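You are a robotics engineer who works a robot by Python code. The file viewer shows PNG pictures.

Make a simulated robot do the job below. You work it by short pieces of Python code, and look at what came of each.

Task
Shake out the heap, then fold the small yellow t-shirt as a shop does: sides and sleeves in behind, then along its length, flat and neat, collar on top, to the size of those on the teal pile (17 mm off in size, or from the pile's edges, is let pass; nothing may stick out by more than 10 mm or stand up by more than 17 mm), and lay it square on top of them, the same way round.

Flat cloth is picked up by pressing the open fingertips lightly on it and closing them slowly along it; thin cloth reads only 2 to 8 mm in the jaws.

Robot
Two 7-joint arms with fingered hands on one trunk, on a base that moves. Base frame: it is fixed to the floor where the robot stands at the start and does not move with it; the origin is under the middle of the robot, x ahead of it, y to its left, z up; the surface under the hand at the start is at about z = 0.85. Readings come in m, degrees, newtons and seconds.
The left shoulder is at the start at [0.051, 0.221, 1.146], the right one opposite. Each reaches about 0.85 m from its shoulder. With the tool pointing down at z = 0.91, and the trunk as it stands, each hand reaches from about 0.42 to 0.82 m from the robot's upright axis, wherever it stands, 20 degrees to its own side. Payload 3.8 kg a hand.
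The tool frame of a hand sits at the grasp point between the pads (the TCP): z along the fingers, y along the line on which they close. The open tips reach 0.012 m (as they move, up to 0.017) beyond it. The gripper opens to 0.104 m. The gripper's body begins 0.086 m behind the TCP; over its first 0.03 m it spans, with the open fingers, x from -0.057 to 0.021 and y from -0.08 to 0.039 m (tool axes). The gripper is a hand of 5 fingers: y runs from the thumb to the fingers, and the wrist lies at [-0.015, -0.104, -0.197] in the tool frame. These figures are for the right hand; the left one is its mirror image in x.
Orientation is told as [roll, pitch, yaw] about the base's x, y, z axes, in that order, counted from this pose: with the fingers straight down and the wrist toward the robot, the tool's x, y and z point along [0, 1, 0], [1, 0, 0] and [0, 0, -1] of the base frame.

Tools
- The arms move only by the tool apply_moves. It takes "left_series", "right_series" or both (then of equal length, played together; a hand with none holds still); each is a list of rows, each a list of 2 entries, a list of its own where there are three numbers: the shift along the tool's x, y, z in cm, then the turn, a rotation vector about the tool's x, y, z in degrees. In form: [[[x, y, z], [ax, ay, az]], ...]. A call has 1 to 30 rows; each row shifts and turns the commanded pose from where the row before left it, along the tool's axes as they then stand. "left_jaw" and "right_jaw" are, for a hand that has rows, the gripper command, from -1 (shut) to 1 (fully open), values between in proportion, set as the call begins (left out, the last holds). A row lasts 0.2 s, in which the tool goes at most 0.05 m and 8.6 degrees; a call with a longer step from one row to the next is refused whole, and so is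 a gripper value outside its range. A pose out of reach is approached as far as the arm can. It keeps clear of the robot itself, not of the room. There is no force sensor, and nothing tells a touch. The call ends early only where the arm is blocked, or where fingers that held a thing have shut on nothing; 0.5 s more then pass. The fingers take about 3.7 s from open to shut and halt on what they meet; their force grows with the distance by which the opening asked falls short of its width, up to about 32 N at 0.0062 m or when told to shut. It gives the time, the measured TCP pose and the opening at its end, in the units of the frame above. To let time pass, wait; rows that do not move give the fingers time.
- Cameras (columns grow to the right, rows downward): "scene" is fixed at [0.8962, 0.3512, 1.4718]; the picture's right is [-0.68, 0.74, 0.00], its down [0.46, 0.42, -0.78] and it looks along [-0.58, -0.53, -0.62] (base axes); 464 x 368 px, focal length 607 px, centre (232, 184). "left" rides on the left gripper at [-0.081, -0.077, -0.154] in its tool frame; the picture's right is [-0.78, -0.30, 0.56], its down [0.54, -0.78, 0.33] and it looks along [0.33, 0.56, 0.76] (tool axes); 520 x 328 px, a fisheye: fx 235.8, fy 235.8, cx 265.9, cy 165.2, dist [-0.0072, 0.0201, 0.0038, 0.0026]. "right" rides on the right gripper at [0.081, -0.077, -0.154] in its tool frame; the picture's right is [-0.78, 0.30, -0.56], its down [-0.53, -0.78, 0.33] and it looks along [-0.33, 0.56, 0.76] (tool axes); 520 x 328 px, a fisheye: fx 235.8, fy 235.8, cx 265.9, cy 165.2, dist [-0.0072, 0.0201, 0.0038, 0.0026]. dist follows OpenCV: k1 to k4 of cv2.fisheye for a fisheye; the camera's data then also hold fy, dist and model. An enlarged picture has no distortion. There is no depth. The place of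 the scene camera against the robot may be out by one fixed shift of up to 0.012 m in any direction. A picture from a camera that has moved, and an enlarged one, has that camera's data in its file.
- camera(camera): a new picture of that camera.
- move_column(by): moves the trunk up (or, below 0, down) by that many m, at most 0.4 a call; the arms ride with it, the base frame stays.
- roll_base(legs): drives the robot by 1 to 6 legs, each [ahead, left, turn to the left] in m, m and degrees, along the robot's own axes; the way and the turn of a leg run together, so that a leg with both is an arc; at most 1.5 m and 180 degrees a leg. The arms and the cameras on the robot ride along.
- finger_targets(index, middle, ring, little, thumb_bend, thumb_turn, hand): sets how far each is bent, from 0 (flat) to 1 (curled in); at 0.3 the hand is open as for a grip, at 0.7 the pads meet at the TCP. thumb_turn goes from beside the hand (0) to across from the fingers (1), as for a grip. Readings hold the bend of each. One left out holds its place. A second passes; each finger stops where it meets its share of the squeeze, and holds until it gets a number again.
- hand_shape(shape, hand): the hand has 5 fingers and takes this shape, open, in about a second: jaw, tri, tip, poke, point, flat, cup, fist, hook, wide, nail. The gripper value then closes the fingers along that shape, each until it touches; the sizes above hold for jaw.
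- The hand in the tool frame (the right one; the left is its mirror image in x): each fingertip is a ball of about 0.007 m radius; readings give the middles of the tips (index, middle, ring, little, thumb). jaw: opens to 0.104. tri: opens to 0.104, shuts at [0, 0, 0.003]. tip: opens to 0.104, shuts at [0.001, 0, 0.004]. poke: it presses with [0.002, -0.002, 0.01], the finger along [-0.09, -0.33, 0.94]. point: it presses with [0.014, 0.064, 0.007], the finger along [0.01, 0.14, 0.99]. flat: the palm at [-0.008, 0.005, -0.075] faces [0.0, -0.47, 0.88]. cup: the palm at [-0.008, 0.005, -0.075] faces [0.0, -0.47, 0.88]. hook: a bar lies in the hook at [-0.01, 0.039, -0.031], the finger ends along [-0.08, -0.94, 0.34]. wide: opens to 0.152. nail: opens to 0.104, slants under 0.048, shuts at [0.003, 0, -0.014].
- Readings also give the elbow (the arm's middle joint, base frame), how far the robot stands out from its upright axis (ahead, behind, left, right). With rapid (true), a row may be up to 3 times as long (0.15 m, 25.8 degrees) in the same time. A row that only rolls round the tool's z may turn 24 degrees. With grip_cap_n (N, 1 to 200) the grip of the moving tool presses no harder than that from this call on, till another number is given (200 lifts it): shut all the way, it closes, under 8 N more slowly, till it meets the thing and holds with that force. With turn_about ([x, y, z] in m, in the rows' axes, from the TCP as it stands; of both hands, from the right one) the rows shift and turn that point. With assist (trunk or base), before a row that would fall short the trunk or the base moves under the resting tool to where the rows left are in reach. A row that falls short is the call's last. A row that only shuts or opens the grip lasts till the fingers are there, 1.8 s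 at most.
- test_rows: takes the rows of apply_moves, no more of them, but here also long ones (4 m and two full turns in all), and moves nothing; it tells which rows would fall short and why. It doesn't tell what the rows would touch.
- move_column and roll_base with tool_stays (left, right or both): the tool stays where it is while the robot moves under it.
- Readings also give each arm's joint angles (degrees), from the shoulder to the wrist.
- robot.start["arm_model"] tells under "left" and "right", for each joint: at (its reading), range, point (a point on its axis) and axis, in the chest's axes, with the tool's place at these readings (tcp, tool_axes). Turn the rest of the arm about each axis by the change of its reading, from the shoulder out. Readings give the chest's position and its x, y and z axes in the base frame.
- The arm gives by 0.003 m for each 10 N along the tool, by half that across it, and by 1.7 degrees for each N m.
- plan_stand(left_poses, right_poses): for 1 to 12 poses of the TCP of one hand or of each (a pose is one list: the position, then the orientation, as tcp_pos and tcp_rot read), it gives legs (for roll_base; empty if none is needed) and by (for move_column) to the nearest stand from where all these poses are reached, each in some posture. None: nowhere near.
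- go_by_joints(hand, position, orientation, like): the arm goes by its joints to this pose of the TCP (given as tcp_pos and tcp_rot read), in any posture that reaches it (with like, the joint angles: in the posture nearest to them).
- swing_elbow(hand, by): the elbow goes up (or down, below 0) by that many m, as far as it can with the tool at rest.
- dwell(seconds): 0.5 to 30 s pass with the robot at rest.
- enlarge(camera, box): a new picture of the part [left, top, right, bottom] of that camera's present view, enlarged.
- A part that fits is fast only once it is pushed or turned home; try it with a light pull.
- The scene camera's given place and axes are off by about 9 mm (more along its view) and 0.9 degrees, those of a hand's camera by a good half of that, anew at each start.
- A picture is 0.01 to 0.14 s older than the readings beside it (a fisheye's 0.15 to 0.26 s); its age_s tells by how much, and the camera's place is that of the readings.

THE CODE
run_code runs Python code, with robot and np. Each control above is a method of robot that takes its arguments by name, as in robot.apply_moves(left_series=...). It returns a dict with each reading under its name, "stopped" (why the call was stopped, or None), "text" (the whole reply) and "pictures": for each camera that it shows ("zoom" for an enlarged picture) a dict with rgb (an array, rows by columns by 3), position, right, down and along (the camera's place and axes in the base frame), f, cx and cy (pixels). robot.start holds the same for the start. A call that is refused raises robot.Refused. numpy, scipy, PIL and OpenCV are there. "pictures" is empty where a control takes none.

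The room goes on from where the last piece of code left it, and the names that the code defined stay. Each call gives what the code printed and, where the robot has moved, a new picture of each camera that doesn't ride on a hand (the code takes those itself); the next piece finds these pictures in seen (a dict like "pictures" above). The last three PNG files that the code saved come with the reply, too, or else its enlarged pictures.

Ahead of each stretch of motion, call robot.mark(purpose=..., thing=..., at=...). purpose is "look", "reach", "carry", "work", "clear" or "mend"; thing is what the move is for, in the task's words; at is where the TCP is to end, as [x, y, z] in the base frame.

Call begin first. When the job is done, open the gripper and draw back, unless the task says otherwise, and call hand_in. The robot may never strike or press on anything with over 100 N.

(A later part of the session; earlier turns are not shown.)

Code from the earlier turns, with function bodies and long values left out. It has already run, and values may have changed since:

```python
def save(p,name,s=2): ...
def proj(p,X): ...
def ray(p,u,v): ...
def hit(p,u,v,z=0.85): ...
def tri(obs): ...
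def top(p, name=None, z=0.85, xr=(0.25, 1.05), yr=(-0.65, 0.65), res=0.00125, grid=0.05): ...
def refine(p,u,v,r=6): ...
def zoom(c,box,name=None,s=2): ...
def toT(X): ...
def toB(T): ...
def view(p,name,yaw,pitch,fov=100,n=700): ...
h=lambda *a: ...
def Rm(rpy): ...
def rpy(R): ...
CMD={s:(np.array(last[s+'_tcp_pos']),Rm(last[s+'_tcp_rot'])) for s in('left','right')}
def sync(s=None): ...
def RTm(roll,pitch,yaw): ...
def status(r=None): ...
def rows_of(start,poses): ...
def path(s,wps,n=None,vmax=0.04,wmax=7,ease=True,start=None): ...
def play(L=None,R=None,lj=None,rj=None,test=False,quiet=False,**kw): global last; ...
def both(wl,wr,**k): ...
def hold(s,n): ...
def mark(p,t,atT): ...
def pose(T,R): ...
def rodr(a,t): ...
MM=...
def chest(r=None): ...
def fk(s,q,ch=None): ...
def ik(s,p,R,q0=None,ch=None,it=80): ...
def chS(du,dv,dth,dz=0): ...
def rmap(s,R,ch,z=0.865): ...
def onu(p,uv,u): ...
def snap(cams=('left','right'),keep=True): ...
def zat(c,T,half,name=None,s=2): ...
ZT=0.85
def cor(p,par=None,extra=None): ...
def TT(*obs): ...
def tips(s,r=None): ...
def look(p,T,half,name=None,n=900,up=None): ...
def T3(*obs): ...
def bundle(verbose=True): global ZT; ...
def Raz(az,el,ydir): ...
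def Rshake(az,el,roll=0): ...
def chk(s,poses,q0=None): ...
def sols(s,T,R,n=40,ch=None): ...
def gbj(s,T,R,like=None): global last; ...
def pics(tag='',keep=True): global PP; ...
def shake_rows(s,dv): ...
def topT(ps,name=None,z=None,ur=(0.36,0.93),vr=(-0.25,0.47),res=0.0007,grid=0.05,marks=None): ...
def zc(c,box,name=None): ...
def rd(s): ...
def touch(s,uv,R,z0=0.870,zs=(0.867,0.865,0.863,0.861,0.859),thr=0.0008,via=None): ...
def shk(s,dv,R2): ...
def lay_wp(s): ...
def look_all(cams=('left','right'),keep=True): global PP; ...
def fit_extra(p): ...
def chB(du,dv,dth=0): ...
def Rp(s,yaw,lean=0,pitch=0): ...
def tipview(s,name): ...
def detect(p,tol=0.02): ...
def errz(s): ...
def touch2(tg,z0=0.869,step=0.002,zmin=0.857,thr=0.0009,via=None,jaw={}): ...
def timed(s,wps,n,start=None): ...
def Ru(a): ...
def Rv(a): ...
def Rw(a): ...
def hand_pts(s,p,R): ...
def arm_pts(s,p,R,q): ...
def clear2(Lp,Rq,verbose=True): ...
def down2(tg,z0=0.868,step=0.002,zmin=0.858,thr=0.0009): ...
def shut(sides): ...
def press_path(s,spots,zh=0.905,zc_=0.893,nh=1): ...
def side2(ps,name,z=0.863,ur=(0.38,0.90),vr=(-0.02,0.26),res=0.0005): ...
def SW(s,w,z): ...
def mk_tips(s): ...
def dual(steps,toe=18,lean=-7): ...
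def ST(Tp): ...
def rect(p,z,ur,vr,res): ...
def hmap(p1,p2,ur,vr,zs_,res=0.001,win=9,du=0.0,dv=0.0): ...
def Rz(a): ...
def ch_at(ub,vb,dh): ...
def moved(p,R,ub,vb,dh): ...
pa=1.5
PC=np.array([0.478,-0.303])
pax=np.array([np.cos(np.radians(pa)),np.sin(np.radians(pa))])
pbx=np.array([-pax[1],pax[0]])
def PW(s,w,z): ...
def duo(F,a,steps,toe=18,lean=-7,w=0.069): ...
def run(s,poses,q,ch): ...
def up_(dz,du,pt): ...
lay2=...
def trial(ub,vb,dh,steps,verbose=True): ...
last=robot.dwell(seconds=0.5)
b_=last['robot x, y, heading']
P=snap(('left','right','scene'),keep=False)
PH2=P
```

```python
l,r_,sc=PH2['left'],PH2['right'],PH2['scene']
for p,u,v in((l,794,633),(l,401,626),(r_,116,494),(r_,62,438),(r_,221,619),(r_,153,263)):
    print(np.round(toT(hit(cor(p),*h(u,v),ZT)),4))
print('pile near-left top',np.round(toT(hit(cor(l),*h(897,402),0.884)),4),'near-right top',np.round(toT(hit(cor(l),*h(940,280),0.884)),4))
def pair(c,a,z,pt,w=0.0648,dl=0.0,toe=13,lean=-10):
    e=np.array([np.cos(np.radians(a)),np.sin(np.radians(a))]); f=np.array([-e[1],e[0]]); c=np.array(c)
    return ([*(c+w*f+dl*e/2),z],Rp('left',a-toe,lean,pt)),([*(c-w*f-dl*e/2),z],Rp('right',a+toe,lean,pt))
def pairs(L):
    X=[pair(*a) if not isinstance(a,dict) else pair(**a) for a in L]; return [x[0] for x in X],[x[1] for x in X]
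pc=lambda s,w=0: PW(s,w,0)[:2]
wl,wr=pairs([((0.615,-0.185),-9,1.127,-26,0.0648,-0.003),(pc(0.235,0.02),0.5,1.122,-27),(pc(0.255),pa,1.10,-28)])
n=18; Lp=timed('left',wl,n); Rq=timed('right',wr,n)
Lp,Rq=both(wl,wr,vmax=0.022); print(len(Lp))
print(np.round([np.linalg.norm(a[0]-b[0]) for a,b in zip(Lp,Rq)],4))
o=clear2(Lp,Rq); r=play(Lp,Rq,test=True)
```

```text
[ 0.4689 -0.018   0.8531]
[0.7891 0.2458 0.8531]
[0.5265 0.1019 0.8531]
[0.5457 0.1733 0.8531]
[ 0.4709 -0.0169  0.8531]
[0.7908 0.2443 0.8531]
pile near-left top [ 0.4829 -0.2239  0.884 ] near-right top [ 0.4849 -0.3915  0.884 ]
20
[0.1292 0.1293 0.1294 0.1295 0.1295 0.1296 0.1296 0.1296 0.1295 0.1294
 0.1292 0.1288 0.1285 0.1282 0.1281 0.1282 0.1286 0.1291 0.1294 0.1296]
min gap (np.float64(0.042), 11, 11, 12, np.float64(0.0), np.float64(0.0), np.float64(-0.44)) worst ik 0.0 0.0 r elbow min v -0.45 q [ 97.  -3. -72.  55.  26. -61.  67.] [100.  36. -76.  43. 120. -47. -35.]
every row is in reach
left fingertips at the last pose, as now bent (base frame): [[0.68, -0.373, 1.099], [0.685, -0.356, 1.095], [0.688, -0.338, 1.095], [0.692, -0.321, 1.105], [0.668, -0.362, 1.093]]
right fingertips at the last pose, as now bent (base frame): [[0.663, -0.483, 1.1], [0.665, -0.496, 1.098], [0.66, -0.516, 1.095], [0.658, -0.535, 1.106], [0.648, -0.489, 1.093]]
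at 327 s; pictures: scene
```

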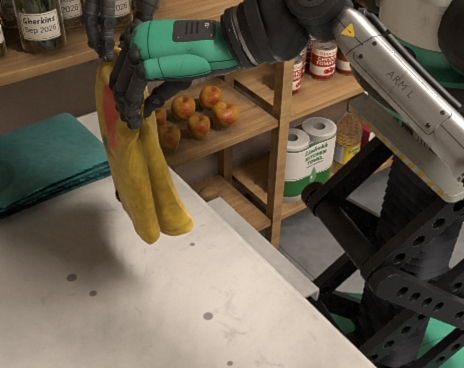

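```python
mark('carry','the folded yellow t-shirt, to the teal pile',[0.5,-0.3,0.915])
play(Lp,Rq)
P=snap(('left','right','scene'),keep=False); PH3=P
save(P['scene'],'a.png'); save(P['left'],'b.png'); save(P['right'],'c.png')
print(rd('left'),rd('right'))
```

```text
left T [ 0.7309 -0.2324  1.0997] rotT [-10.2 -28.  -11.3] err [-0.3 -0.9 -0.3] w 0.0 q [98.0, -2.3, -74.1, 54.7, 27.9, -60.9, 68.0] elb [0.42 0.14 1.15]
right T [ 0.735  -0.3607  1.1008] rotT [  9.7 -28.1  14.6] err [0.4 0.4 0.8] w 0.0 q [99.8, 35.9, -74.9, 43.1, 118.7, -47.0, -33.9] elb [ 0.25 -0.38  1.16]
t 332.4 stopped None
z 1.1000 err [-0.3 -0.9 -0.3] rot [-0.  -0.1 -0.2] tipsz [6.7 6.1 0.5 3.1] tipsy [  7.8   2.9   0.1 -10.1] z 1.1000 err [0.4 0.4 0.8] rot [-0.1 -0.3 -0.1] tipsz [5.4 5.4 0.8 2.7] tipsy [  7.2   6.8  -0.1 -10.5]
at 333 s; pictures: scene, a.png, b.png, c.png
```

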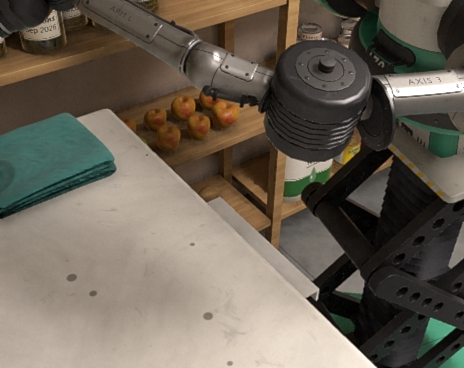

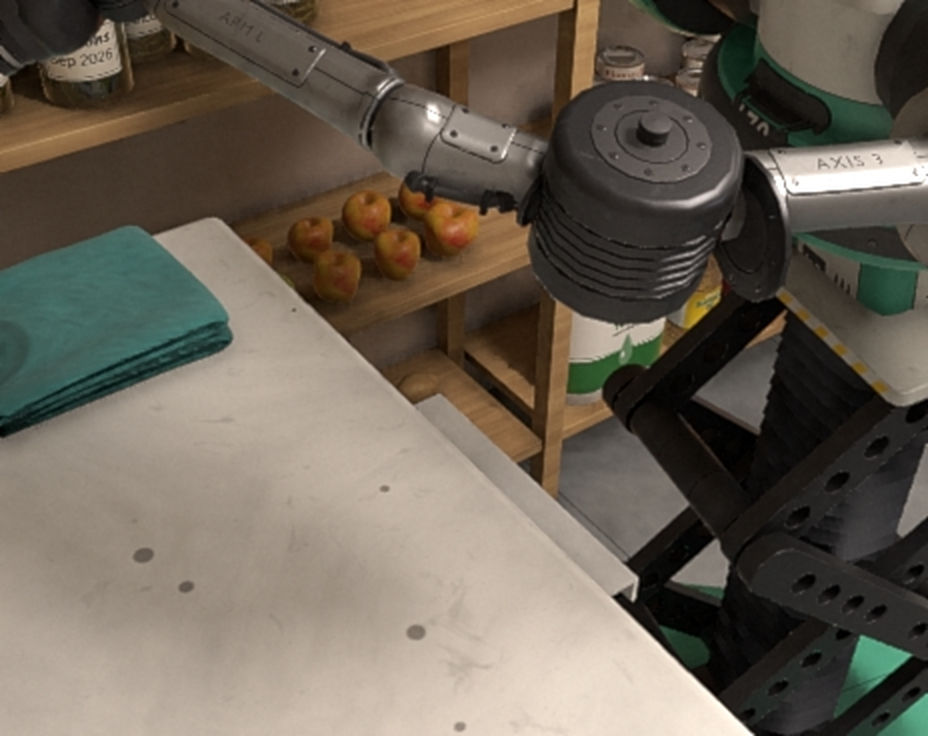

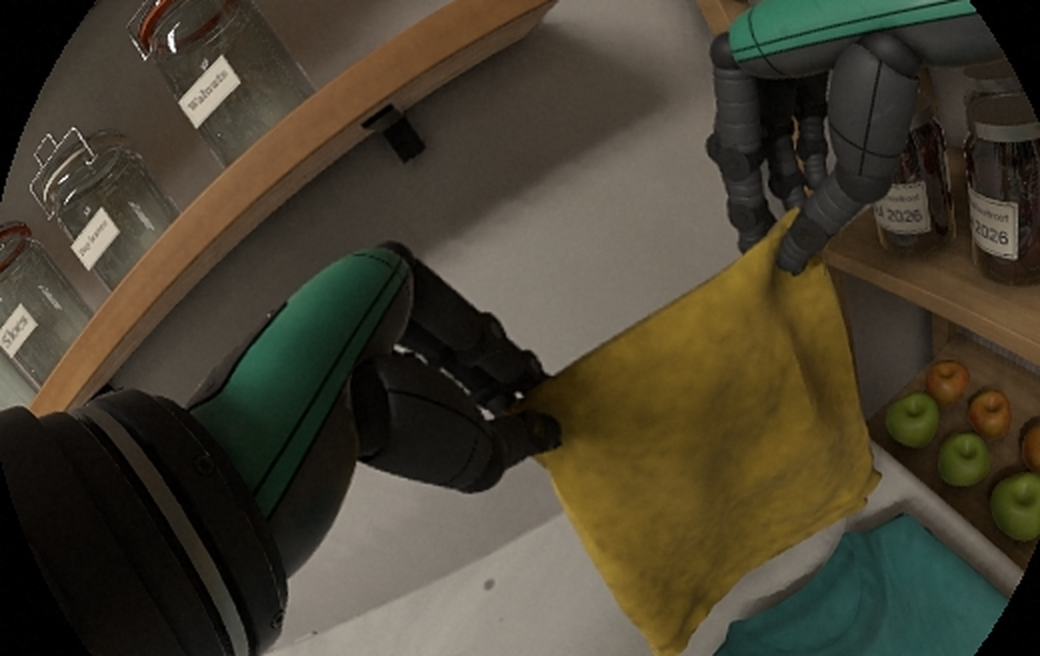

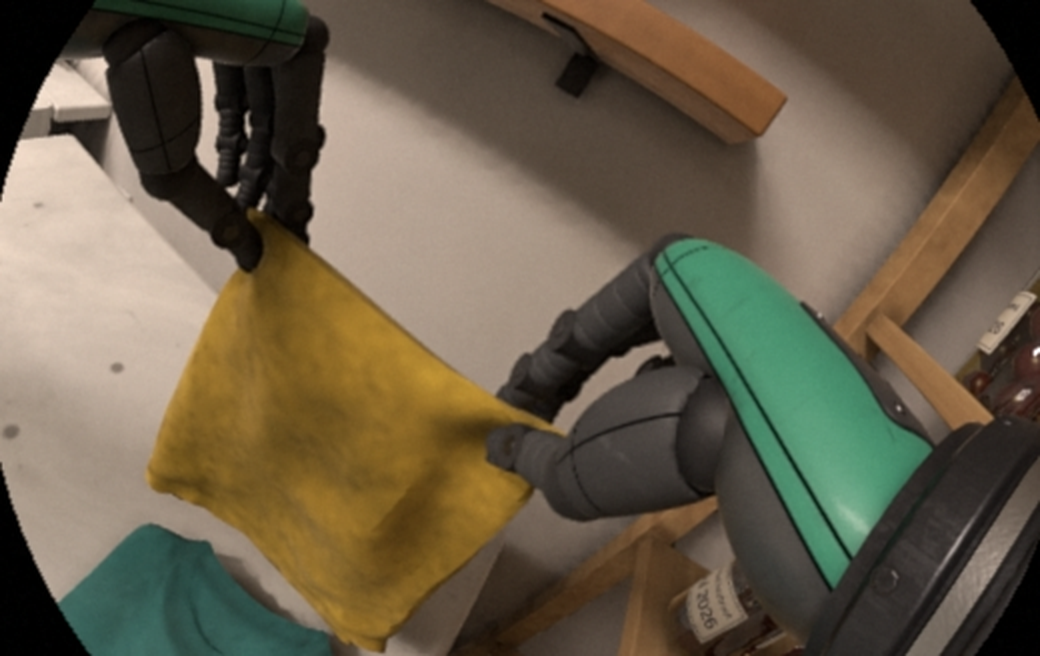

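```python
l,r_,sc=PH3['left'],PH3['right'],PH3['scene']
def PT(T): 
    d=np.array(T[:2])-PC; return np.round([d@pax,d@pbx,T[2]],4)
for nm,ob in(('hem L',((l,668,655),(r_,151,484))),('hem R1',((l,866,503),(r_,350,640))),('hem R2',((l,880,478),(r_,381,650))),('hem mid',((l,745,577),(r_,243,533)))):
    X,e=TT(*ob); print(nm,PT(X),e)
print('pile far-left corner',PT(toT(hit(cor(r_),*h(148,524),0.887))),'collar tip L',PT(toT(hit(cor(r_),*h(210,542),0.887))),PT(toT(hit(cor(l),*h(730,622),0.887))))
print('pile far-right corner',PT(toT(hit(cor(l),*h(908,514),0.887))),'collar tip R',PT(toT(hit(cor(l),*h(848,531),0.887))),PT(toT(hit(cor(r_),*h(330,633),0.887))))
print('left edge',PT(toT(hit(cor(r_),*h(62,603),0.887))),'right edge',PT(toT(hit(cor(l),*h(1008,598),0.887))))
print('spot C',np.round(toT(hit(cor(r_),*h(117,368),ZT)),4),'B',np.round(toT(hit(cor(r_),*h(11,431),ZT)),4))
```

```text
hem L [0.2036 0.0874 0.9322] [0.0012, 0.0012]
hem R1 [ 0.2075 -0.0615  0.9308] [0.0023, 0.0023]
hem R2 [ 0.2122 -0.0792  0.9328] [0.002, 0.002]
hem mid [0.2199 0.0248 0.934 ] [0.0025, 0.0025]
pile far-left corner [0.1977 0.0885 0.887 ] collar tip L [0.2198 0.0497 0.887 ] [0.2164 0.0473 0.887 ]
pile far-right corner [ 0.1939 -0.0921  0.887 ] collar tip R [ 0.216  -0.0539  0.887 ] [ 0.2216 -0.05    0.887 ]
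left edge [0.1207 0.0869 0.887 ] right edge [ 0.1063 -0.094   0.887 ]
spot C [ 0.7533 -0.0542  0.8531] B [ 0.6409 -0.0596  0.8531]
at 333 s; pictures: none, as the robot has not moved
```

```python
W0=-0.005
wl,wr=pairs([(pc(0.258,W0*0.7),pa,1.072,-28),(pc(0.246,W0),pa,1.055,-28),(pc(0.20,W0),pa,1.052,-28),(pc(0.15,W0),pa,1.043,-29),(pc(0.108,W0),pa,1.02,-30)])
Lp,Rq=both(wl,wr,vmax=0.016); print(len(Lp))
o=clear2(Lp,Rq); r=play(Lp,Rq,test=True)
if 'every row' in r['text']:
    mark('carry','the folded yellow t-shirt, onto the teal pile',PW(0.02,0,0.912))
    play(Lp,Rq)
    P=snap(('left','right','scene'),keep=False); PH4=P
    save(P['scene'],'a.png'); save(P['left'],'b.png'); save(P['right'],'c.png')
    print(rd('left'),rd('right'))
```

```text
16
min gap (np.float64(0.045), 11, 11, 0, np.float64(0.0), np.float64(0.0), np.float64(-0.38)) worst ik 0.0 0.0 r elbow min v -0.47 q [ 89.   4. -82.  89.  14. -82.  88.] [ 85.  72. -76.  92. 121. -29. -28.]
every row is in reach
left fingertips at the last pose, as now bent (base frame): [[0.535, -0.355, 1.02], [0.539, -0.338, 1.015], [0.543, -0.32, 1.015], [0.546, -0.303, 1.025], [0.522, -0.343, 1.013]]
right fingertips at the last pose, as now bent (base frame): [[0.517, -0.465, 1.021], [0.519, -0.478, 1.019], [0.514, -0.498, 1.016], [0.512, -0.517, 1.026], [0.502, -0.47, 1.013]]
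left T [ 0.5844 -0.2408  1.0194] rotT [-10.2 -30.  -11.2] err [-0.  -0.4 -0.6] w 0.0 q [93.0, 3.9, -86.8, 89.1, 17.9, -80.8, 92.7] elb [0.43 0.17 1.12]
right T [ 0.5879 -0.37    1.0209] rotT [ 10.2 -30.1  14.3] err [ 0.1 -0.   0.9] w 0.0 q [84.2, 72.5, -74.8, 92.5, 120.2, -29.8, -28.0] elb [ 0.09 -0.47  1.12]
t 336.6 stopped None
z 1.0200 err [-0.  -0.4 -0.6] rot [-0.  -0.  -0.3] tipsz [6.7 6.1 0.5 3.1] tipsy [  7.8   2.9   0.1 -10.1] z 1.0200 err [ 0.1 -0.   0.9] rot [-0.1  0.1  0.2] tipsz [5.4 5.4 0.8 2.7] tipsy [  7.2   6.8  -0.1 -10.5]
at 337 s; pictures: scene, a.png, b.png, c.png
```

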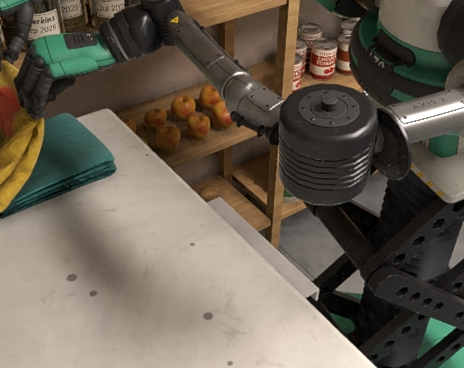

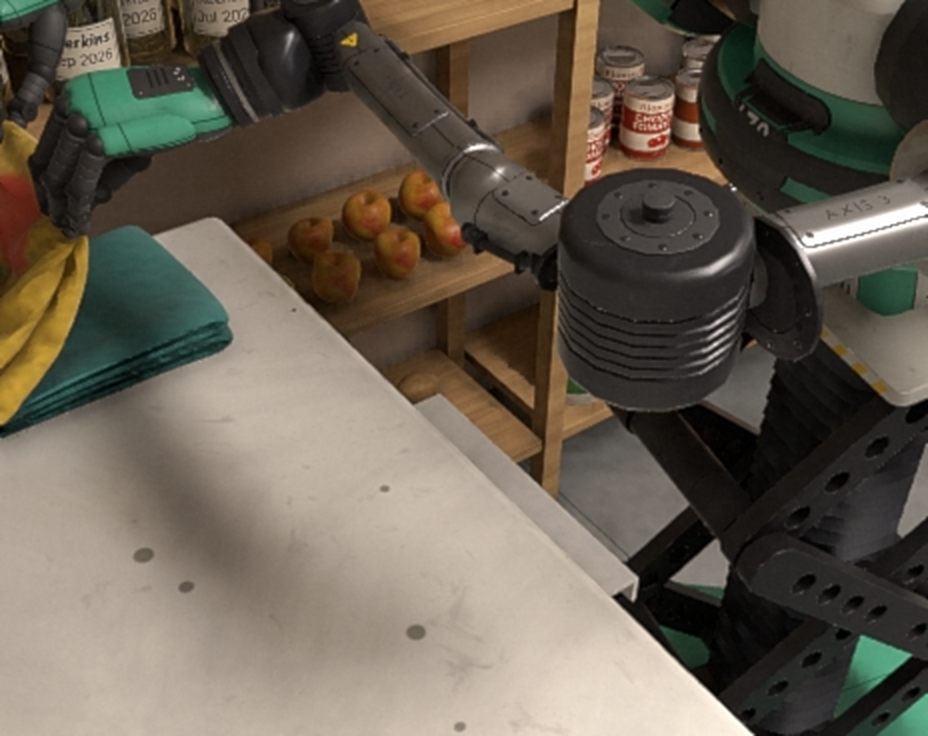

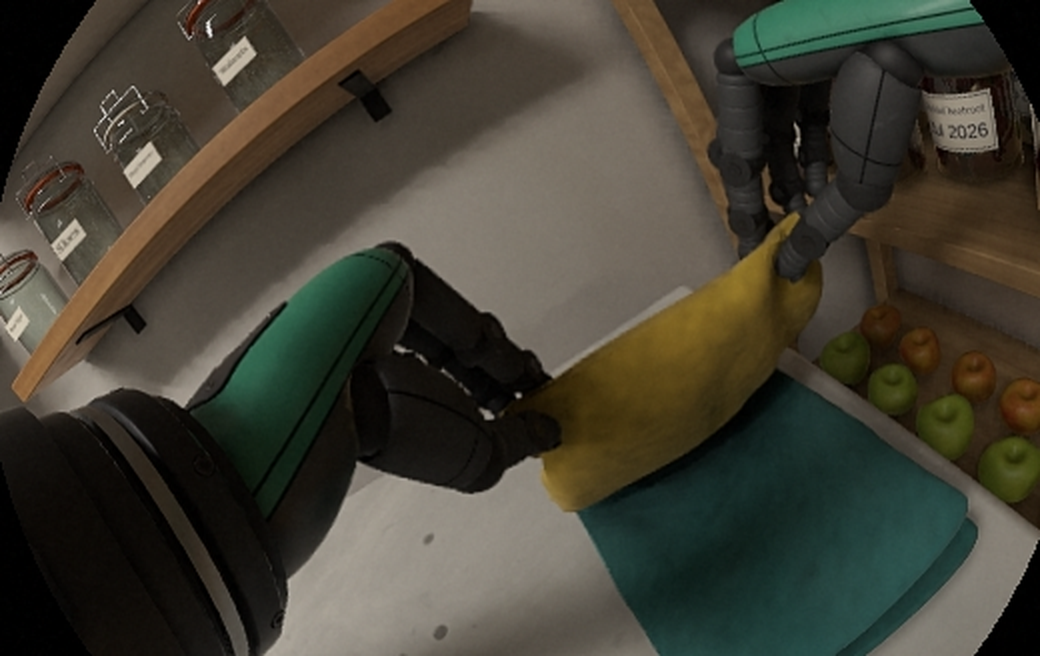

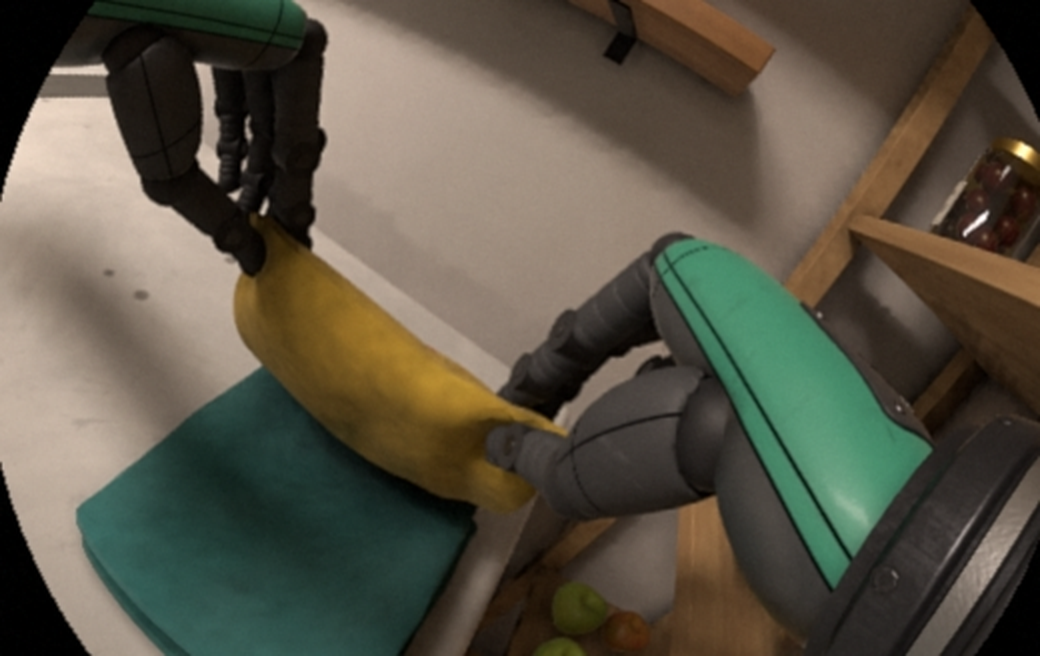

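```python
l,r_,sc=PH4['left'],PH4['right'],PH4['scene']
for nm,p,pts in(('left',l,[(966,497),(962,520),(900,590),(835,655),(976,530),(905,605),(870,425),(782,372),(583,518),(620,585),(657,655)]),('right',r_,[(79,510),(81,527),(120,590),(175,652),(160,445),(262,368),(472,520),(440,585),(402,652)])):
    for q in pts: print(nm,q,PT(toT(hit(cor(p),*h(*q),0.885))))
side2([[l],[r_]],'a.png',z=0.885,ur=(0.44,0.72),vr=(-0.43,-0.17),res=0.0005)
z1=zc('scene',[0,90,150,230],'b.png')
```

```text
left (966, 497) [ 0.0091 -0.0922  0.885 ]
left (962, 520) [ 0.0024 -0.0807  0.885 ]
left (900, 590) [-3.00e-04 -3.31e-02  8.85e-01]
left (835, 655) [-0.0042  0.0093  0.885 ]
left (976, 530) [-0.0065 -0.0812  0.885 ]
left (905, 605) [-0.0076 -0.0298  0.885 ]
left (870, 425) [ 0.0844 -0.0937  0.885 ]
left (782, 372) [ 0.168  -0.0895  0.885 ]
left (583, 518) [0.1659 0.0847 0.885 ]
left (620, 585) [0.1017 0.0819 0.885 ]
left (657, 655) [0.0491 0.0807 0.885 ]
right (79, 510) [0.0118 0.0822 0.885 ]
right (81, 527) [0.0069 0.074  0.885 ]
right (120, 590) [-1.00e-04  3.67e-02  8.85e-01]
right (175, 652) [-0.0037 -0.0013  0.885 ]
right (160, 445) [0.0727 0.0854 0.885 ]
right (262, 368) [0.1719 0.0911 0.885 ]
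right (472, 520) [ 0.1729 -0.0883  0.885 ]
right (440, 585) [ 0.1148 -0.0892  0.885 ]
right (402, 652) [ 0.0647 -0.0878  0.885 ]
at 337 s; pictures: a.png, b.png
```

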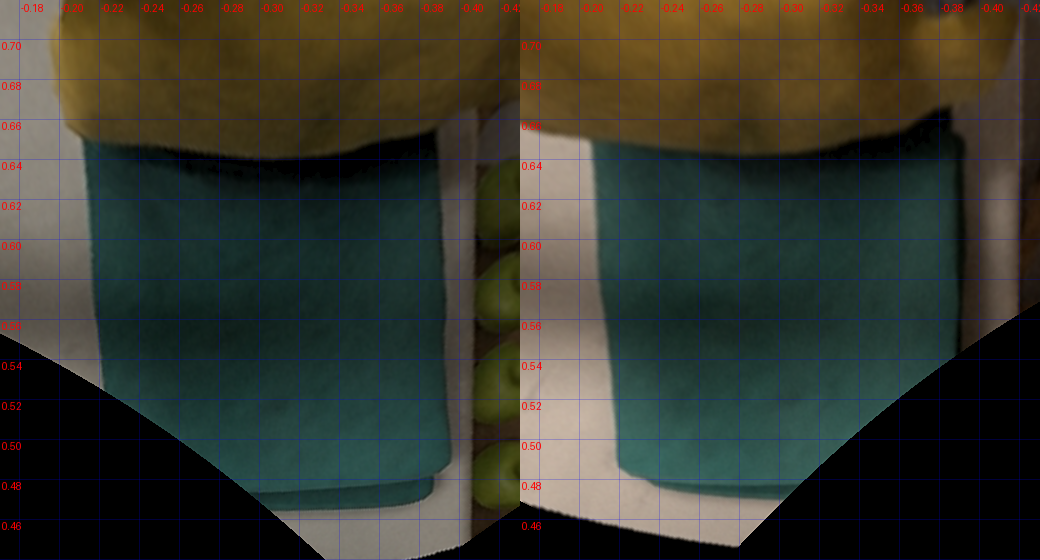

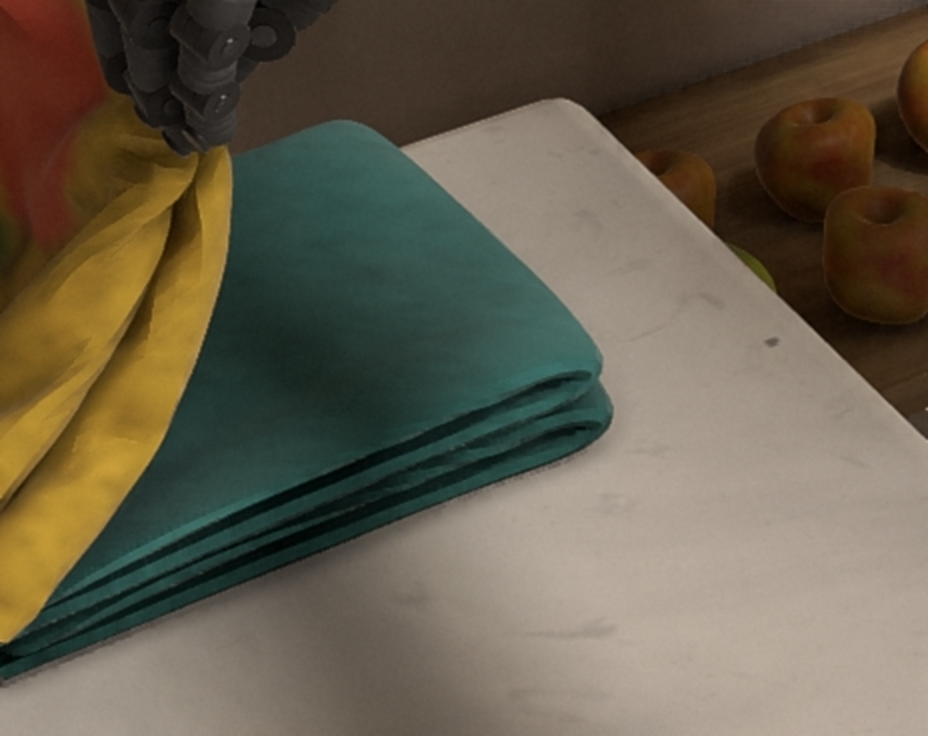

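```python
W0=-0.004
for ptf in (-25,-30,-36):
    wl,wr=pairs([(pc(0.068,W0),pa,0.985,(-30*2+ptf)/3),(pc(0.04,W0),pa,0.947,(-30+2*ptf)/3),(pc(0.024,W0),pa,0.922,ptf),(pc(0.015,W0),pa,0.91,ptf)])
    Lp,Rq=both(wl,wr,vmax=0.014); print(ptf,len(Lp))
    o=clear2(Lp,Rq)
    q=np.array(last['right_joint angles'])
    for p,R in Rq: q,e=ik('right',p,R,q)
    print(np.round(toT(fk('right',q)[2][3]),3), 'wrist',np.round(toT(Rq[-1][0]+Rq[-1][1]@np.array([-0.015,-0.104,-0.197])),3),np.round(toT(Lp[-1][0]+Lp[-1][1]@np.array([0.015,-0.104,-0.197])),3))
    r=play(Lp,Rq,test=True)
```

```text
-25 14
min gap (np.float64(0.042), 11, 11, 11, np.float64(0.0), np.float64(0.0), np.float64(-0.47)) worst ik 0.0 0.0 r elbow min v -0.47 q [ 83.   0. -95.  96.  12. -89. 103.] [ 71.  86. -79. 106. 133. -20. -45.]
[ 0.02  -0.469  1.128] wrist [ 0.337 -0.463  1.04 ] [ 0.33  -0.159  1.04 ]
every row is in reach
left fingertips at the last pose, as now bent (base frame): [[0.444, -0.339, 0.909], [0.447, -0.322, 0.904], [0.451, -0.304, 0.904], [0.455, -0.287, 0.914], [0.43, -0.327, 0.903]]
right fingertips at the last pose, as now bent (base frame): [[0.426, -0.449, 0.91], [0.428, -0.462, 0.908], [0.422, -0.483, 0.905], [0.421, -0.501, 0.916], [0.41, -0.455, 0.904]]
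-30 14
min gap (np.float64(0.047), 11, 11, 0, np.float64(0.0), np.float64(0.0), np.float64(-0.47)) worst ik 0.0 0.0 r elbow min v -0.47 q [ 83.  -0. -98.  96.   7. -90. 106.] [ 64.  87. -74. 106. 154. -17. -67.]
[ 0.014 -0.469  1.127] wrist [ 0.327 -0.465  1.024] [ 0.319 -0.157  1.024]
every row is in reach
left fingertips at the last pose, as now bent (base frame): [[0.444, -0.339, 0.91], [0.448, -0.322, 0.905], [0.451, -0.304, 0.905], [0.455, -0.287, 0.915], [0.431, -0.327, 0.902]]
right fingertips at the last pose, as now bent (base frame): [[0.426, -0.449, 0.911], [0.428, -0.462, 0.909], [0.423, -0.483, 0.906], [0.42, -0.501, 0.916], [0.411, -0.455, 0.903]]
-36 14
min gap (np.float64(0.047), 11, 11, 0, np.float64(0.0), np.float64(0.0), np.float64(-0.47)) worst ik 0.0 0.0 r elbow min v -0.47 q [  83.   -1. -102.   96.    0.  -92.  108.] [  5.  82. -15. 106. 161. -18. -80.]
[ 1.000e-03 -4.630e-01  1.097e+00] wrist [ 0.317 -0.468  1.004] [ 0.308 -0.155  1.004]
every row is in reach
left fingertips at the last pose, as now bent (base frame): [[0.444, -0.339, 0.911], [0.448, -0.322, 0.905], [0.452, -0.304, 0.905], [0.454, -0.287, 0.915], [0.432, -0.327, 0.902]]
right fingertips at the last pose, as now bent (base frame): [[0.426, -0.449, 0.911], [0.428, -0.462, 0.909], [0.423, -0.483, 0.906], [0.42, -0.501, 0.916], [0.411, -0.455, 0.902]]
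at 337 s; pictures: scene
```

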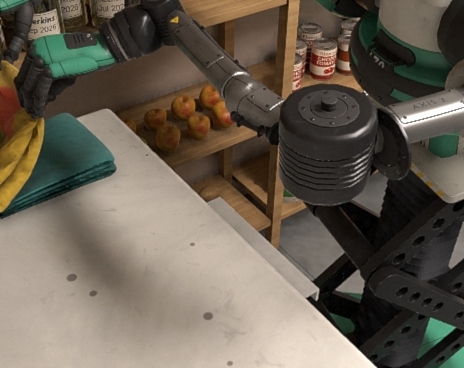

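```python
ptf=-25
wl,wr=pairs([(pc(0.068,W0),pa,0.985,-28),(pc(0.042,W0),pa,0.947,-26),(pc(0.026,W0),pa,0.919,ptf)])
Lp,Rq=both(wl,wr,vmax=0.014)
mark('carry','the folded yellow t-shirt, onto the teal pile',PW(0.015,0,0.91))
play(Lp,Rq)
P=snap(('left','right','scene'),keep=False); PH5=P
z1=zc('scene',[0,80,160,235],'a.png'); save(P['left'],'b.png'); save(P['right'],'c.png')
print(rd('left'),rd('right'))
```

```text
left T [ 0.5025 -0.2418  0.9191] rotT [-10.  -25.3 -11.4] err [ 0.1 -0.3  0.1] w 0.0 q [84.1, 0.7, -94.4, 95.0, 12.5, -87.4, 102.5] elb [0.42 0.16 1.07]
right T [ 0.5059 -0.3715  0.9205] rotT [  9.8 -25.3  14.6] err [ 0.1 -0.4  1.5] w 0.0 q [70.5, 84.4, -76.6, 104.3, 129.9, -21.3, -42.0] elb [ 0.03 -0.47  1.13]
t 340.0 stopped None
z 0.9190 err [ 0.1 -0.3  0.1] rot [-0.3  0.  -0. ] tipsz [6.2 6.1 0.5 3.1] tipsy [  7.5   2.9   0.1 -10.1] z 0.9190 err [ 0.1 -0.4  1.5] rot [-0.3 -0.2 -0.1] tipsz [5.4 5.4 0.8 3.5] tipsy [  7.2   6.8  -0.1 -10.7]
at 340 s; pictures: scene, a.png, b.png, c.png
```

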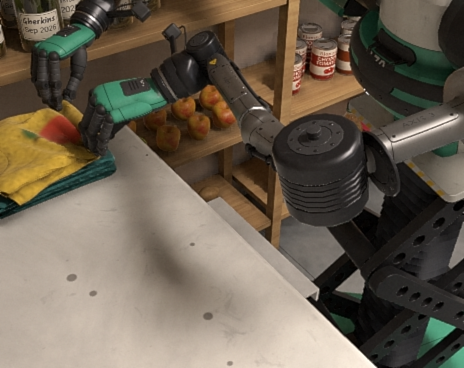

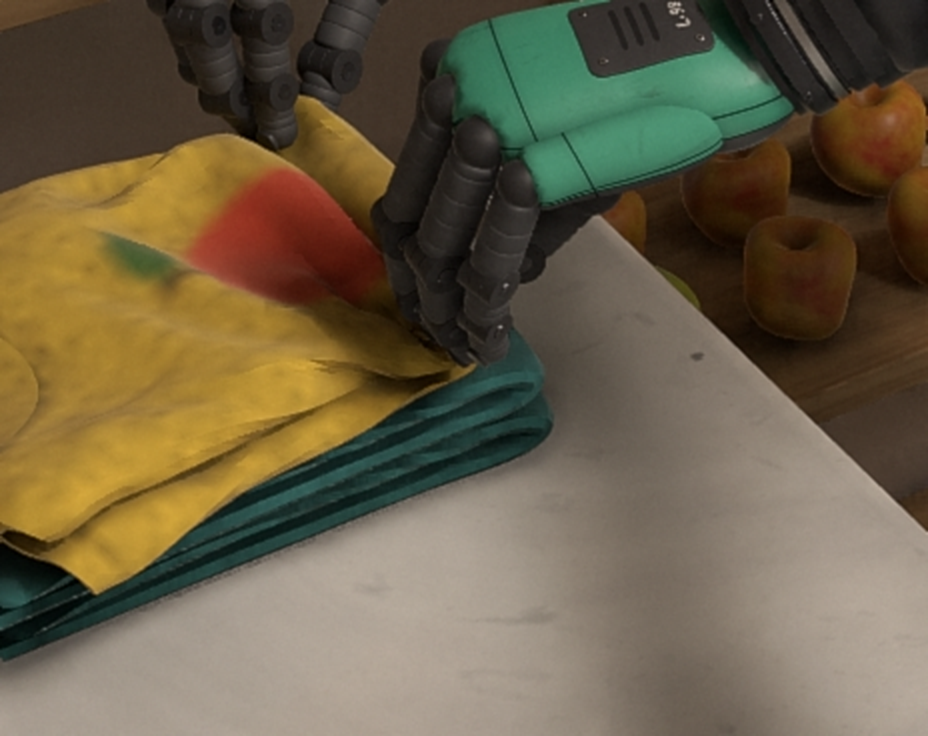

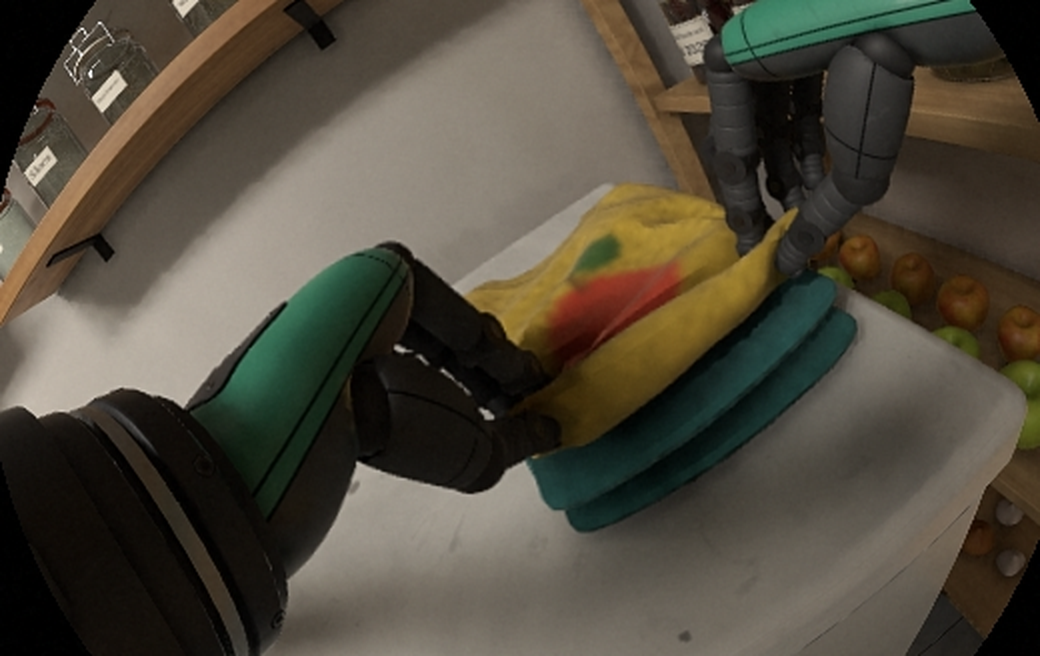

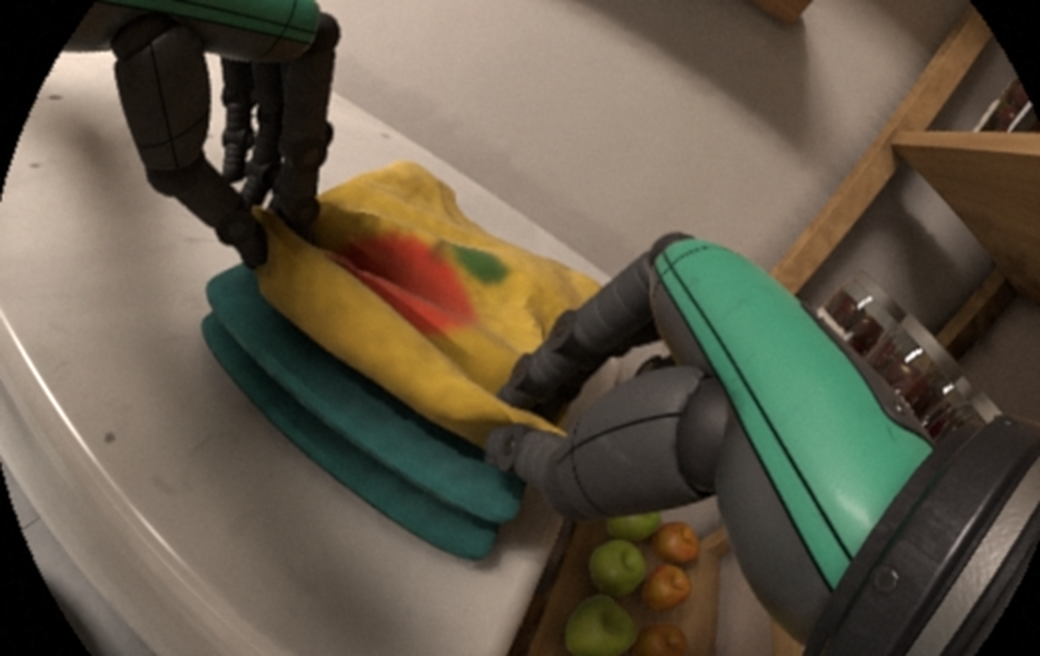

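```python
l,r_,sc=PH5['left'],PH5['right'],PH5['scene']
for nm,q,zz in(('teal far-left top',(8,606),0.885),('teal near-left top',(543,375),0.885),('teal left mid',(300,478),0.885),('hem corner',(98,594),0.888),('hem corner',(98,594),0.895),('shoulder corner',(50,541),0.905),('shoulder corner',(50,541),0.912),('hem left edge mid',(240,495),0.892),('yellow near-left',(472,370),0.905)):
    print(nm,PT(toT(hit(cor(z1),*h(*q),zz))))
print('shoulder L',TT((z1,50,541),(r_,405,163)),'or',TT((z1,5,528),(r_,415,163)))
print('leaf tip',TT((z1,100,233),(l,612,238),(r_,505,277)))
side2([[z1],[l],[r_]],'a.png',z=0.90,ur=(0.44,0.74),vr=(-0.42,-0.18),res=0.0006)
z2=zat('left',PW(0.12,0,0.9),0.13,'b.png'); z3=zat('right',PW(0.12,0,0.9),0.13,'c.png')
```

```text
teal far-left top [0.1942 0.0858 0.885 ]
teal near-left top [0.0062 0.0804 0.885 ]
teal left mid [0.096  0.0821 0.885 ]
hem corner [0.1713 0.1007 0.888 ]
hem corner [0.1734 0.1092 0.895 ]
shoulder corner [0.178  0.0895 0.905 ]
shoulder corner [0.1802 0.0984 0.912 ]
hem left edge mid [0.1179 0.0873 0.892 ]
yellow near-left [0.035 0.089 0.905]
shoulder L (array([ 0.658 , -0.2037,  0.9144]), [0.005, 0.005]) or (array([ 0.6664, -0.2094,  0.9176]), [0.0023, 0.0023])
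leaf tip (array([ 0.586 , -0.3255,  0.9253]), [0.0017, 0.0015, 0.001])
at 340 s; pictures: a.png, b.png, c.png
```

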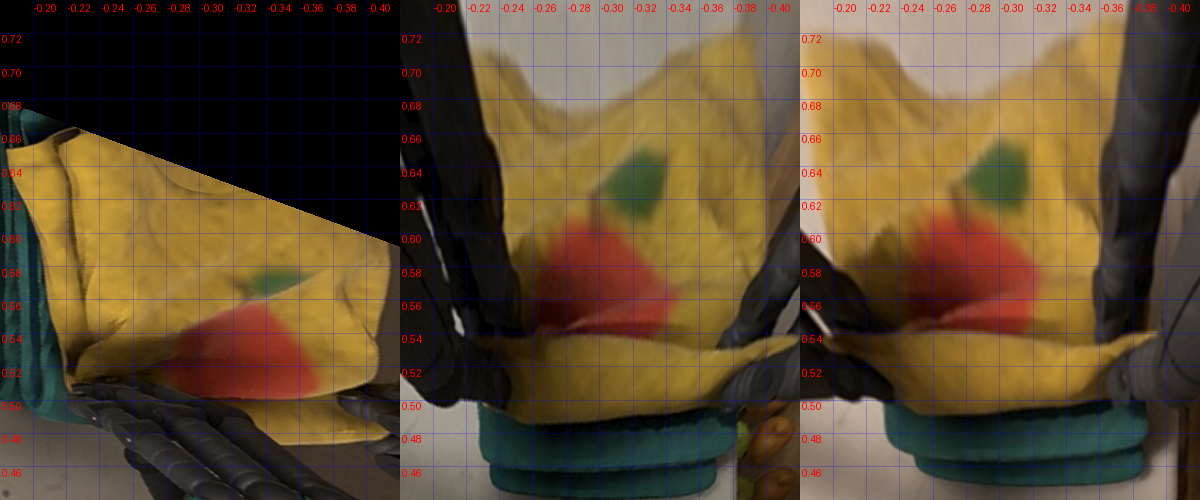

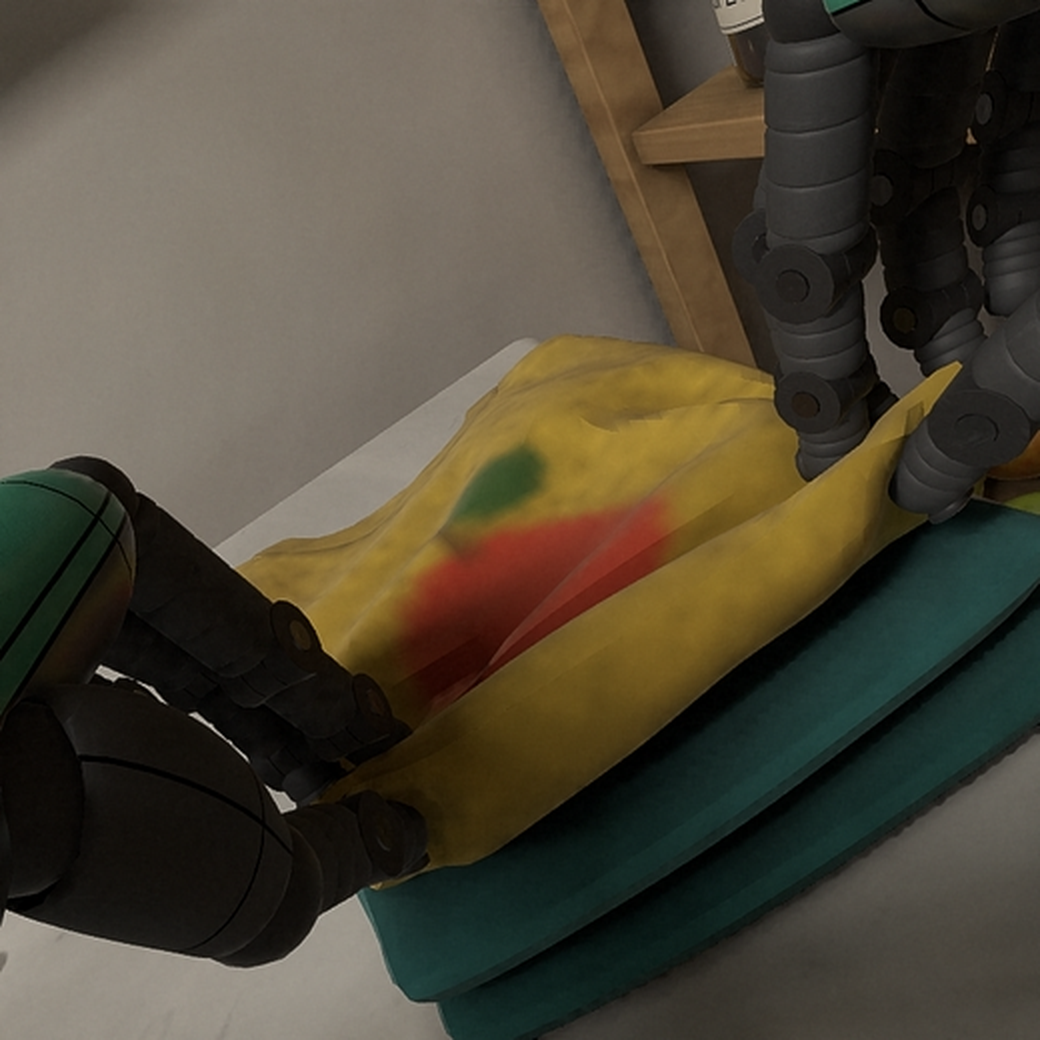

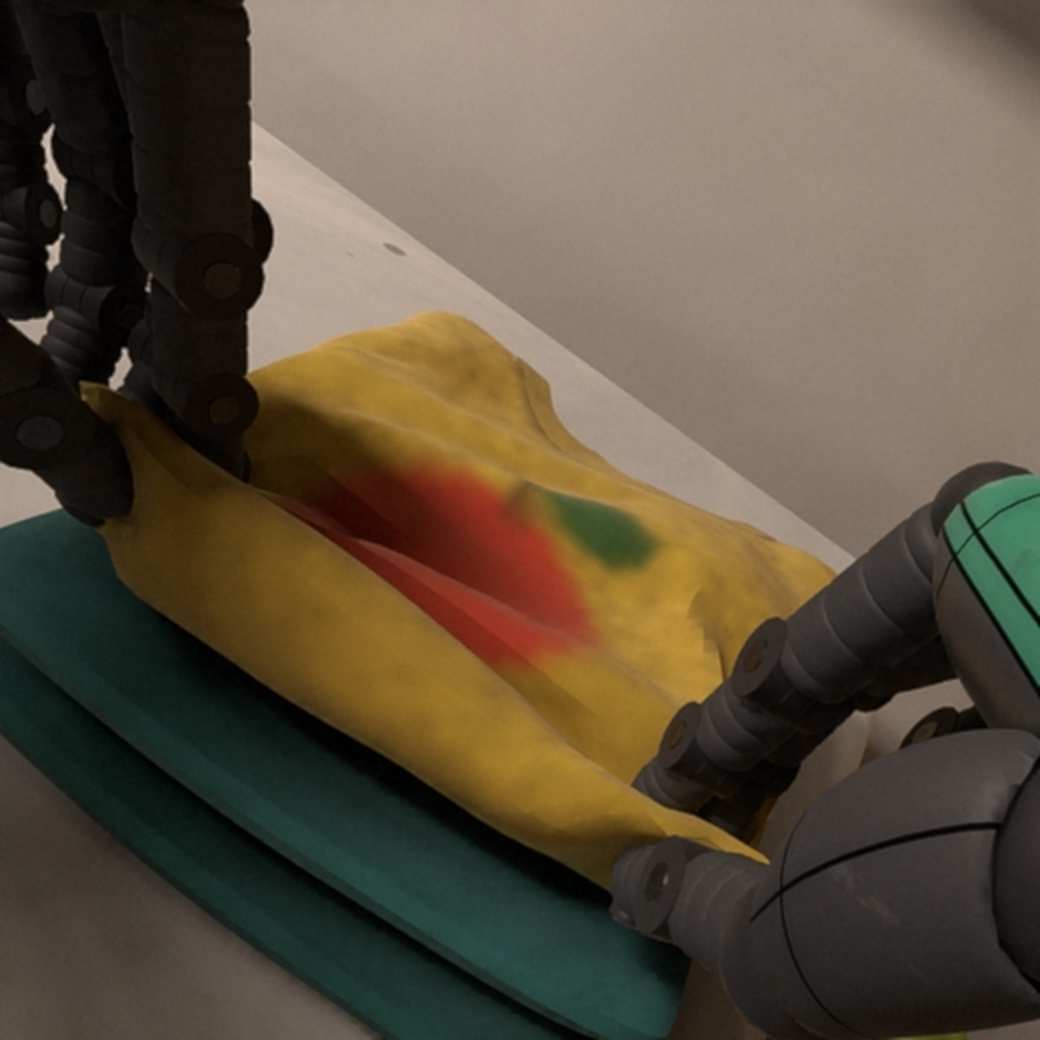

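```python
for zz in (0.905,0.915,0.925):
    print(zz,'scene right edge',[PT(toT(hit(cor(z1),*h(*q),zz)))[:2].tolist() for q in((228,135),(160,153),(50,178),(0,192))])
    print('   left cam far',[PT(toT(hit(cor(z2),*h(*q),zz)))[:2].tolist() for q in((262,553),(340,533),(470,410),(540,343),(570,336),(680,348),(770,373))])
    print('   right cam far',[PT(toT(hit(cor(z3),*h(*q),zz)))[:2].tolist() for q in((255,372),(350,335),(440,311),(515,355),(548,385),(600,458),(750,525),(835,570))])
for nm,ob in(('crest R end',((z2,958,363),(z3,768,860))),('crest L end',((z2,322,798),(z3,85,385))),('collar tip L',((z2,262,553),(z3,520,358))),('leaf base',((z2,447,541),(z3,520,490),(z1,170,283))),('crest R scene',((z2,958,363),(z1,300,97)))):
    X,e=TT(*ob); print(nm,PT(X),e)
zs=np.arange(0.88,0.945,0.002)
Hm,Q=hmap(z2,z3,(0.49,0.70),(-0.40,-0.20),zs)
np.set_printoptions(linewidth=200)
print(((Hm[5::15,5::15]-0.887)*1000).round().astype(int)); print(Q[5::15,5::15].round(1))
```

```text
0.905 scene right edge [[0.0357, -0.0921], [0.0604, -0.0954], [0.0983, -0.1032], [0.1159, -0.1051]]
   left cam far [[0.2149, 0.0603], [0.1845, 0.0305], [0.2103, -0.0401], [0.2263, -0.0823], [0.2129, -0.0899], [0.1446, -0.0964], [0.0962, -0.0946]]
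   right cam far [[0.1014, 0.0947], [0.1555, 0.1035], [0.2199, 0.1092], [0.2276, 0.0777], [0.2214, 0.0584], [0.1914, 0.0196], [0.2228, -0.0382], [0.2363, -0.0768]]
0.915 scene right edge [[0.0413, -0.0761], [0.0655, -0.0794], [0.1028, -0.087], [0.1201, -0.0888]]
   left cam far [[0.1883, 0.0585], [0.1603, 0.031], [0.1841, -0.0342], [0.1989, -0.0732], [0.1865, -0.0802], [0.1234, -0.0862], [0.0787, -0.0845]]
   right cam far [[0.0847, 0.0834], [0.1347, 0.0915], [0.1941, 0.0967], [0.2011, 0.0677], [0.1954, 0.0499], [0.1677, 0.0141], [0.1967, -0.0392], [0.2091, -0.0748]]
0.925 scene right edge [[0.0468, -0.0601], [0.0707, -0.0633], [0.1073, -0.0708], [0.1242, -0.0726]]
   left cam far [[0.1618, 0.0568], [0.1361, 0.0315], [0.1579, -0.0283], [0.1715, -0.064], [0.1601, -0.0704], [0.1022, -0.0759], [0.0613, -0.0744]]
   right cam far [[0.0681, 0.072], [0.1138, 0.0795], [0.1682, 0.0843], [0.1747, 0.0577], [0.1695, 0.0414], [0.1441, 0.0087], [0.1707, -0.0402], [0.182, -0.0727]]
crest R end [ 0.0148 -0.0824  0.932 ] [0.0024, 0.0024]
crest L end [0.0156 0.0667 0.9326] [0.0012, 0.0012]
collar tip L [0.1798 0.0579 0.9207] [0.0023, 0.0023]
leaf base [0.099  0.0105 0.9221] [0.0029, 0.0028, 0.0016]
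crest R scene [ 0.0131 -0.0797  0.9249] [0.0059, 0.0059]
[[ 9  3  5 17 21 27 51 49 -5 -7 25 25 25]
 [ 5  7 -3 21 23 23  3  3  3 -7  3 25 11]
 [25 21 23 23 23  9  9 25 21 -3  7  7 13]
 [ 9 21 21 21 19 13 13 27 27  5  9  9 35]
 [27 21 21 21 33  3  1 11 43 33 11 11 37]
 [-7 35 23 23 -3  9 17 17 47 -1 11 39 27]
 [19 37 57 21 47 13 19 51 51 37  3 29 27]
 [ 5  7 57 21 53 11 57 55 39 39  7 31 57]
 [35 35 -7 57 25 -7 49 21 39 39 57 57 47]
 [35 49  7 43 -7 -7 53  7  7  7 53 57 33]
 [49 41  7 -7 -7 -3  3 11 13 13 55 31 29]
 [43 37 19  7 31  7  9 13 15 17 55 55 -7]
 [37 37 37  9 49 15 17 19 19 17 57 57 -7]
 [11  9 11 31 29 11 13 15 19 19 19 47 -1]]
[[0.3 0.4 0.2 0.2 0.5 0.3 0.1 0.4 0.2 0.2 0.4 0.6 0.6]
 [0.2 0.2 0.2 0.3 0.5 0.2 0.3 0.1 0.1 0.2 0.2 0.2 0.4]
 [0.2 0.2 0.2 0.3 0.2 0.1 0.3 0.1 0.2 0.2 0.2 0.3 0.4]
 [0.2 0.4 0.4 0.2 0.1 0.1 0.1 0.1 0.2 0.1 0.3 0.4 0.6]
 [0.2 0.2 0.5 0.3 0.1 0.2 0.2 0.1 0.2 0.1 0.5 0.5 0.5]
 [0.2 0.2 0.3 0.3 0.1 0.2 0.1 0.3 0.3 0.1 0.4 0.3 0.3]
 [0.3 0.2 0.2 0.2 0.1 0.2 0.1 0.3 0.3 0.2 0.2 0.2 0.2]
 [0.3 0.1 0.4 0.2 0.2 0.2 0.1 0.4 0.5 0.4 0.3 0.1 0.1]
 [0.3 0.  0.1 0.3 0.1 0.2 0.4 0.4 0.7 0.4 0.3 0.2 0.3]
 [0.  0.1 0.3 0.2 0.2 0.5 0.6 0.5 0.6 0.3 0.6 0.3 0.3]
 [0.2 0.2 0.3 0.1 0.2 0.6 0.6 0.7 0.7 0.3 0.5 0.3 0.4]
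 [0.4 0.3 0.2 0.2 0.1 0.3 0.6 0.8 0.8 0.4 0.6 0.2 0.1]
 [0.3 0.4 0.3 0.1 0.2 0.3 0.4 0.6 0.6 0.5 0.5 0.1 0.2]
 [0.2 0.4 0.4 0.4 0.3 0.6 0.7 0.8 0.8 0.8 0.4 0.2 0.6]]
at 340 s; pictures: none, as the robot has not moved
```

```python
wl,wr=pairs([(pc(0.029,W0),pa-0.5,0.911,-25),(pc(0.044,W0-0.001),pa-3.2,0.908,-25)])
Lp,Rq=both(wl,wr,vmax=0.007); print(len(Lp))
mark('carry','the folded yellow t-shirt, square on the teal pile',PW(0.044,0,0.908))
play(Lp,Rq)
P=snap(('left','right','scene'),keep=False); PH6=P
z1=zc('scene',[0,80,160,235],'a.png'); z2=zat('left',PW(0.12,0,0.9),0.13,'b.png'); z3=zat('right',PW(0.12,0,0.9),0.13,'c.png')
print(rd('left'),rd('right'))
```

```text
6
left T [ 0.5208 -0.2428  0.9122] rotT [-10.4 -25.3 -14.7] err [-3.3 -0.8  4.2] w 0.0 q [84.6, 3.3, -95.2, 93.6, 12.8, -80.0, 101.2] elb [0.42 0.17 1.08]
right T [ 0.5191 -0.3711  0.9122] rotT [ 10.1 -25.4  11.4] err [-1.1  0.5  4.2] w 0.0 q [71.3, 82.0, -78.3, 103.2, 122.6, -17.9, -33.9] elb [ 0.04 -0.47  1.12]
t 341.8 stopped None
z 0.9080 err [-3.3 -0.8  4.2] rot [-0.3 -0.4  0.1] tipsz [6.2 6.1 0.5 3.1] tipsy [  7.5   2.9   0.1 -10.1] z 0.9080 err [-1.1  0.5  4.2] rot [-0.4  0.1 -0.2] tipsz [5.4 5.4 0.8 3.1] tipsy [ 7.2  6.8 -0.1 -9.7]
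at 343 s; pictures: scene, a.png, b.png, c.png
```

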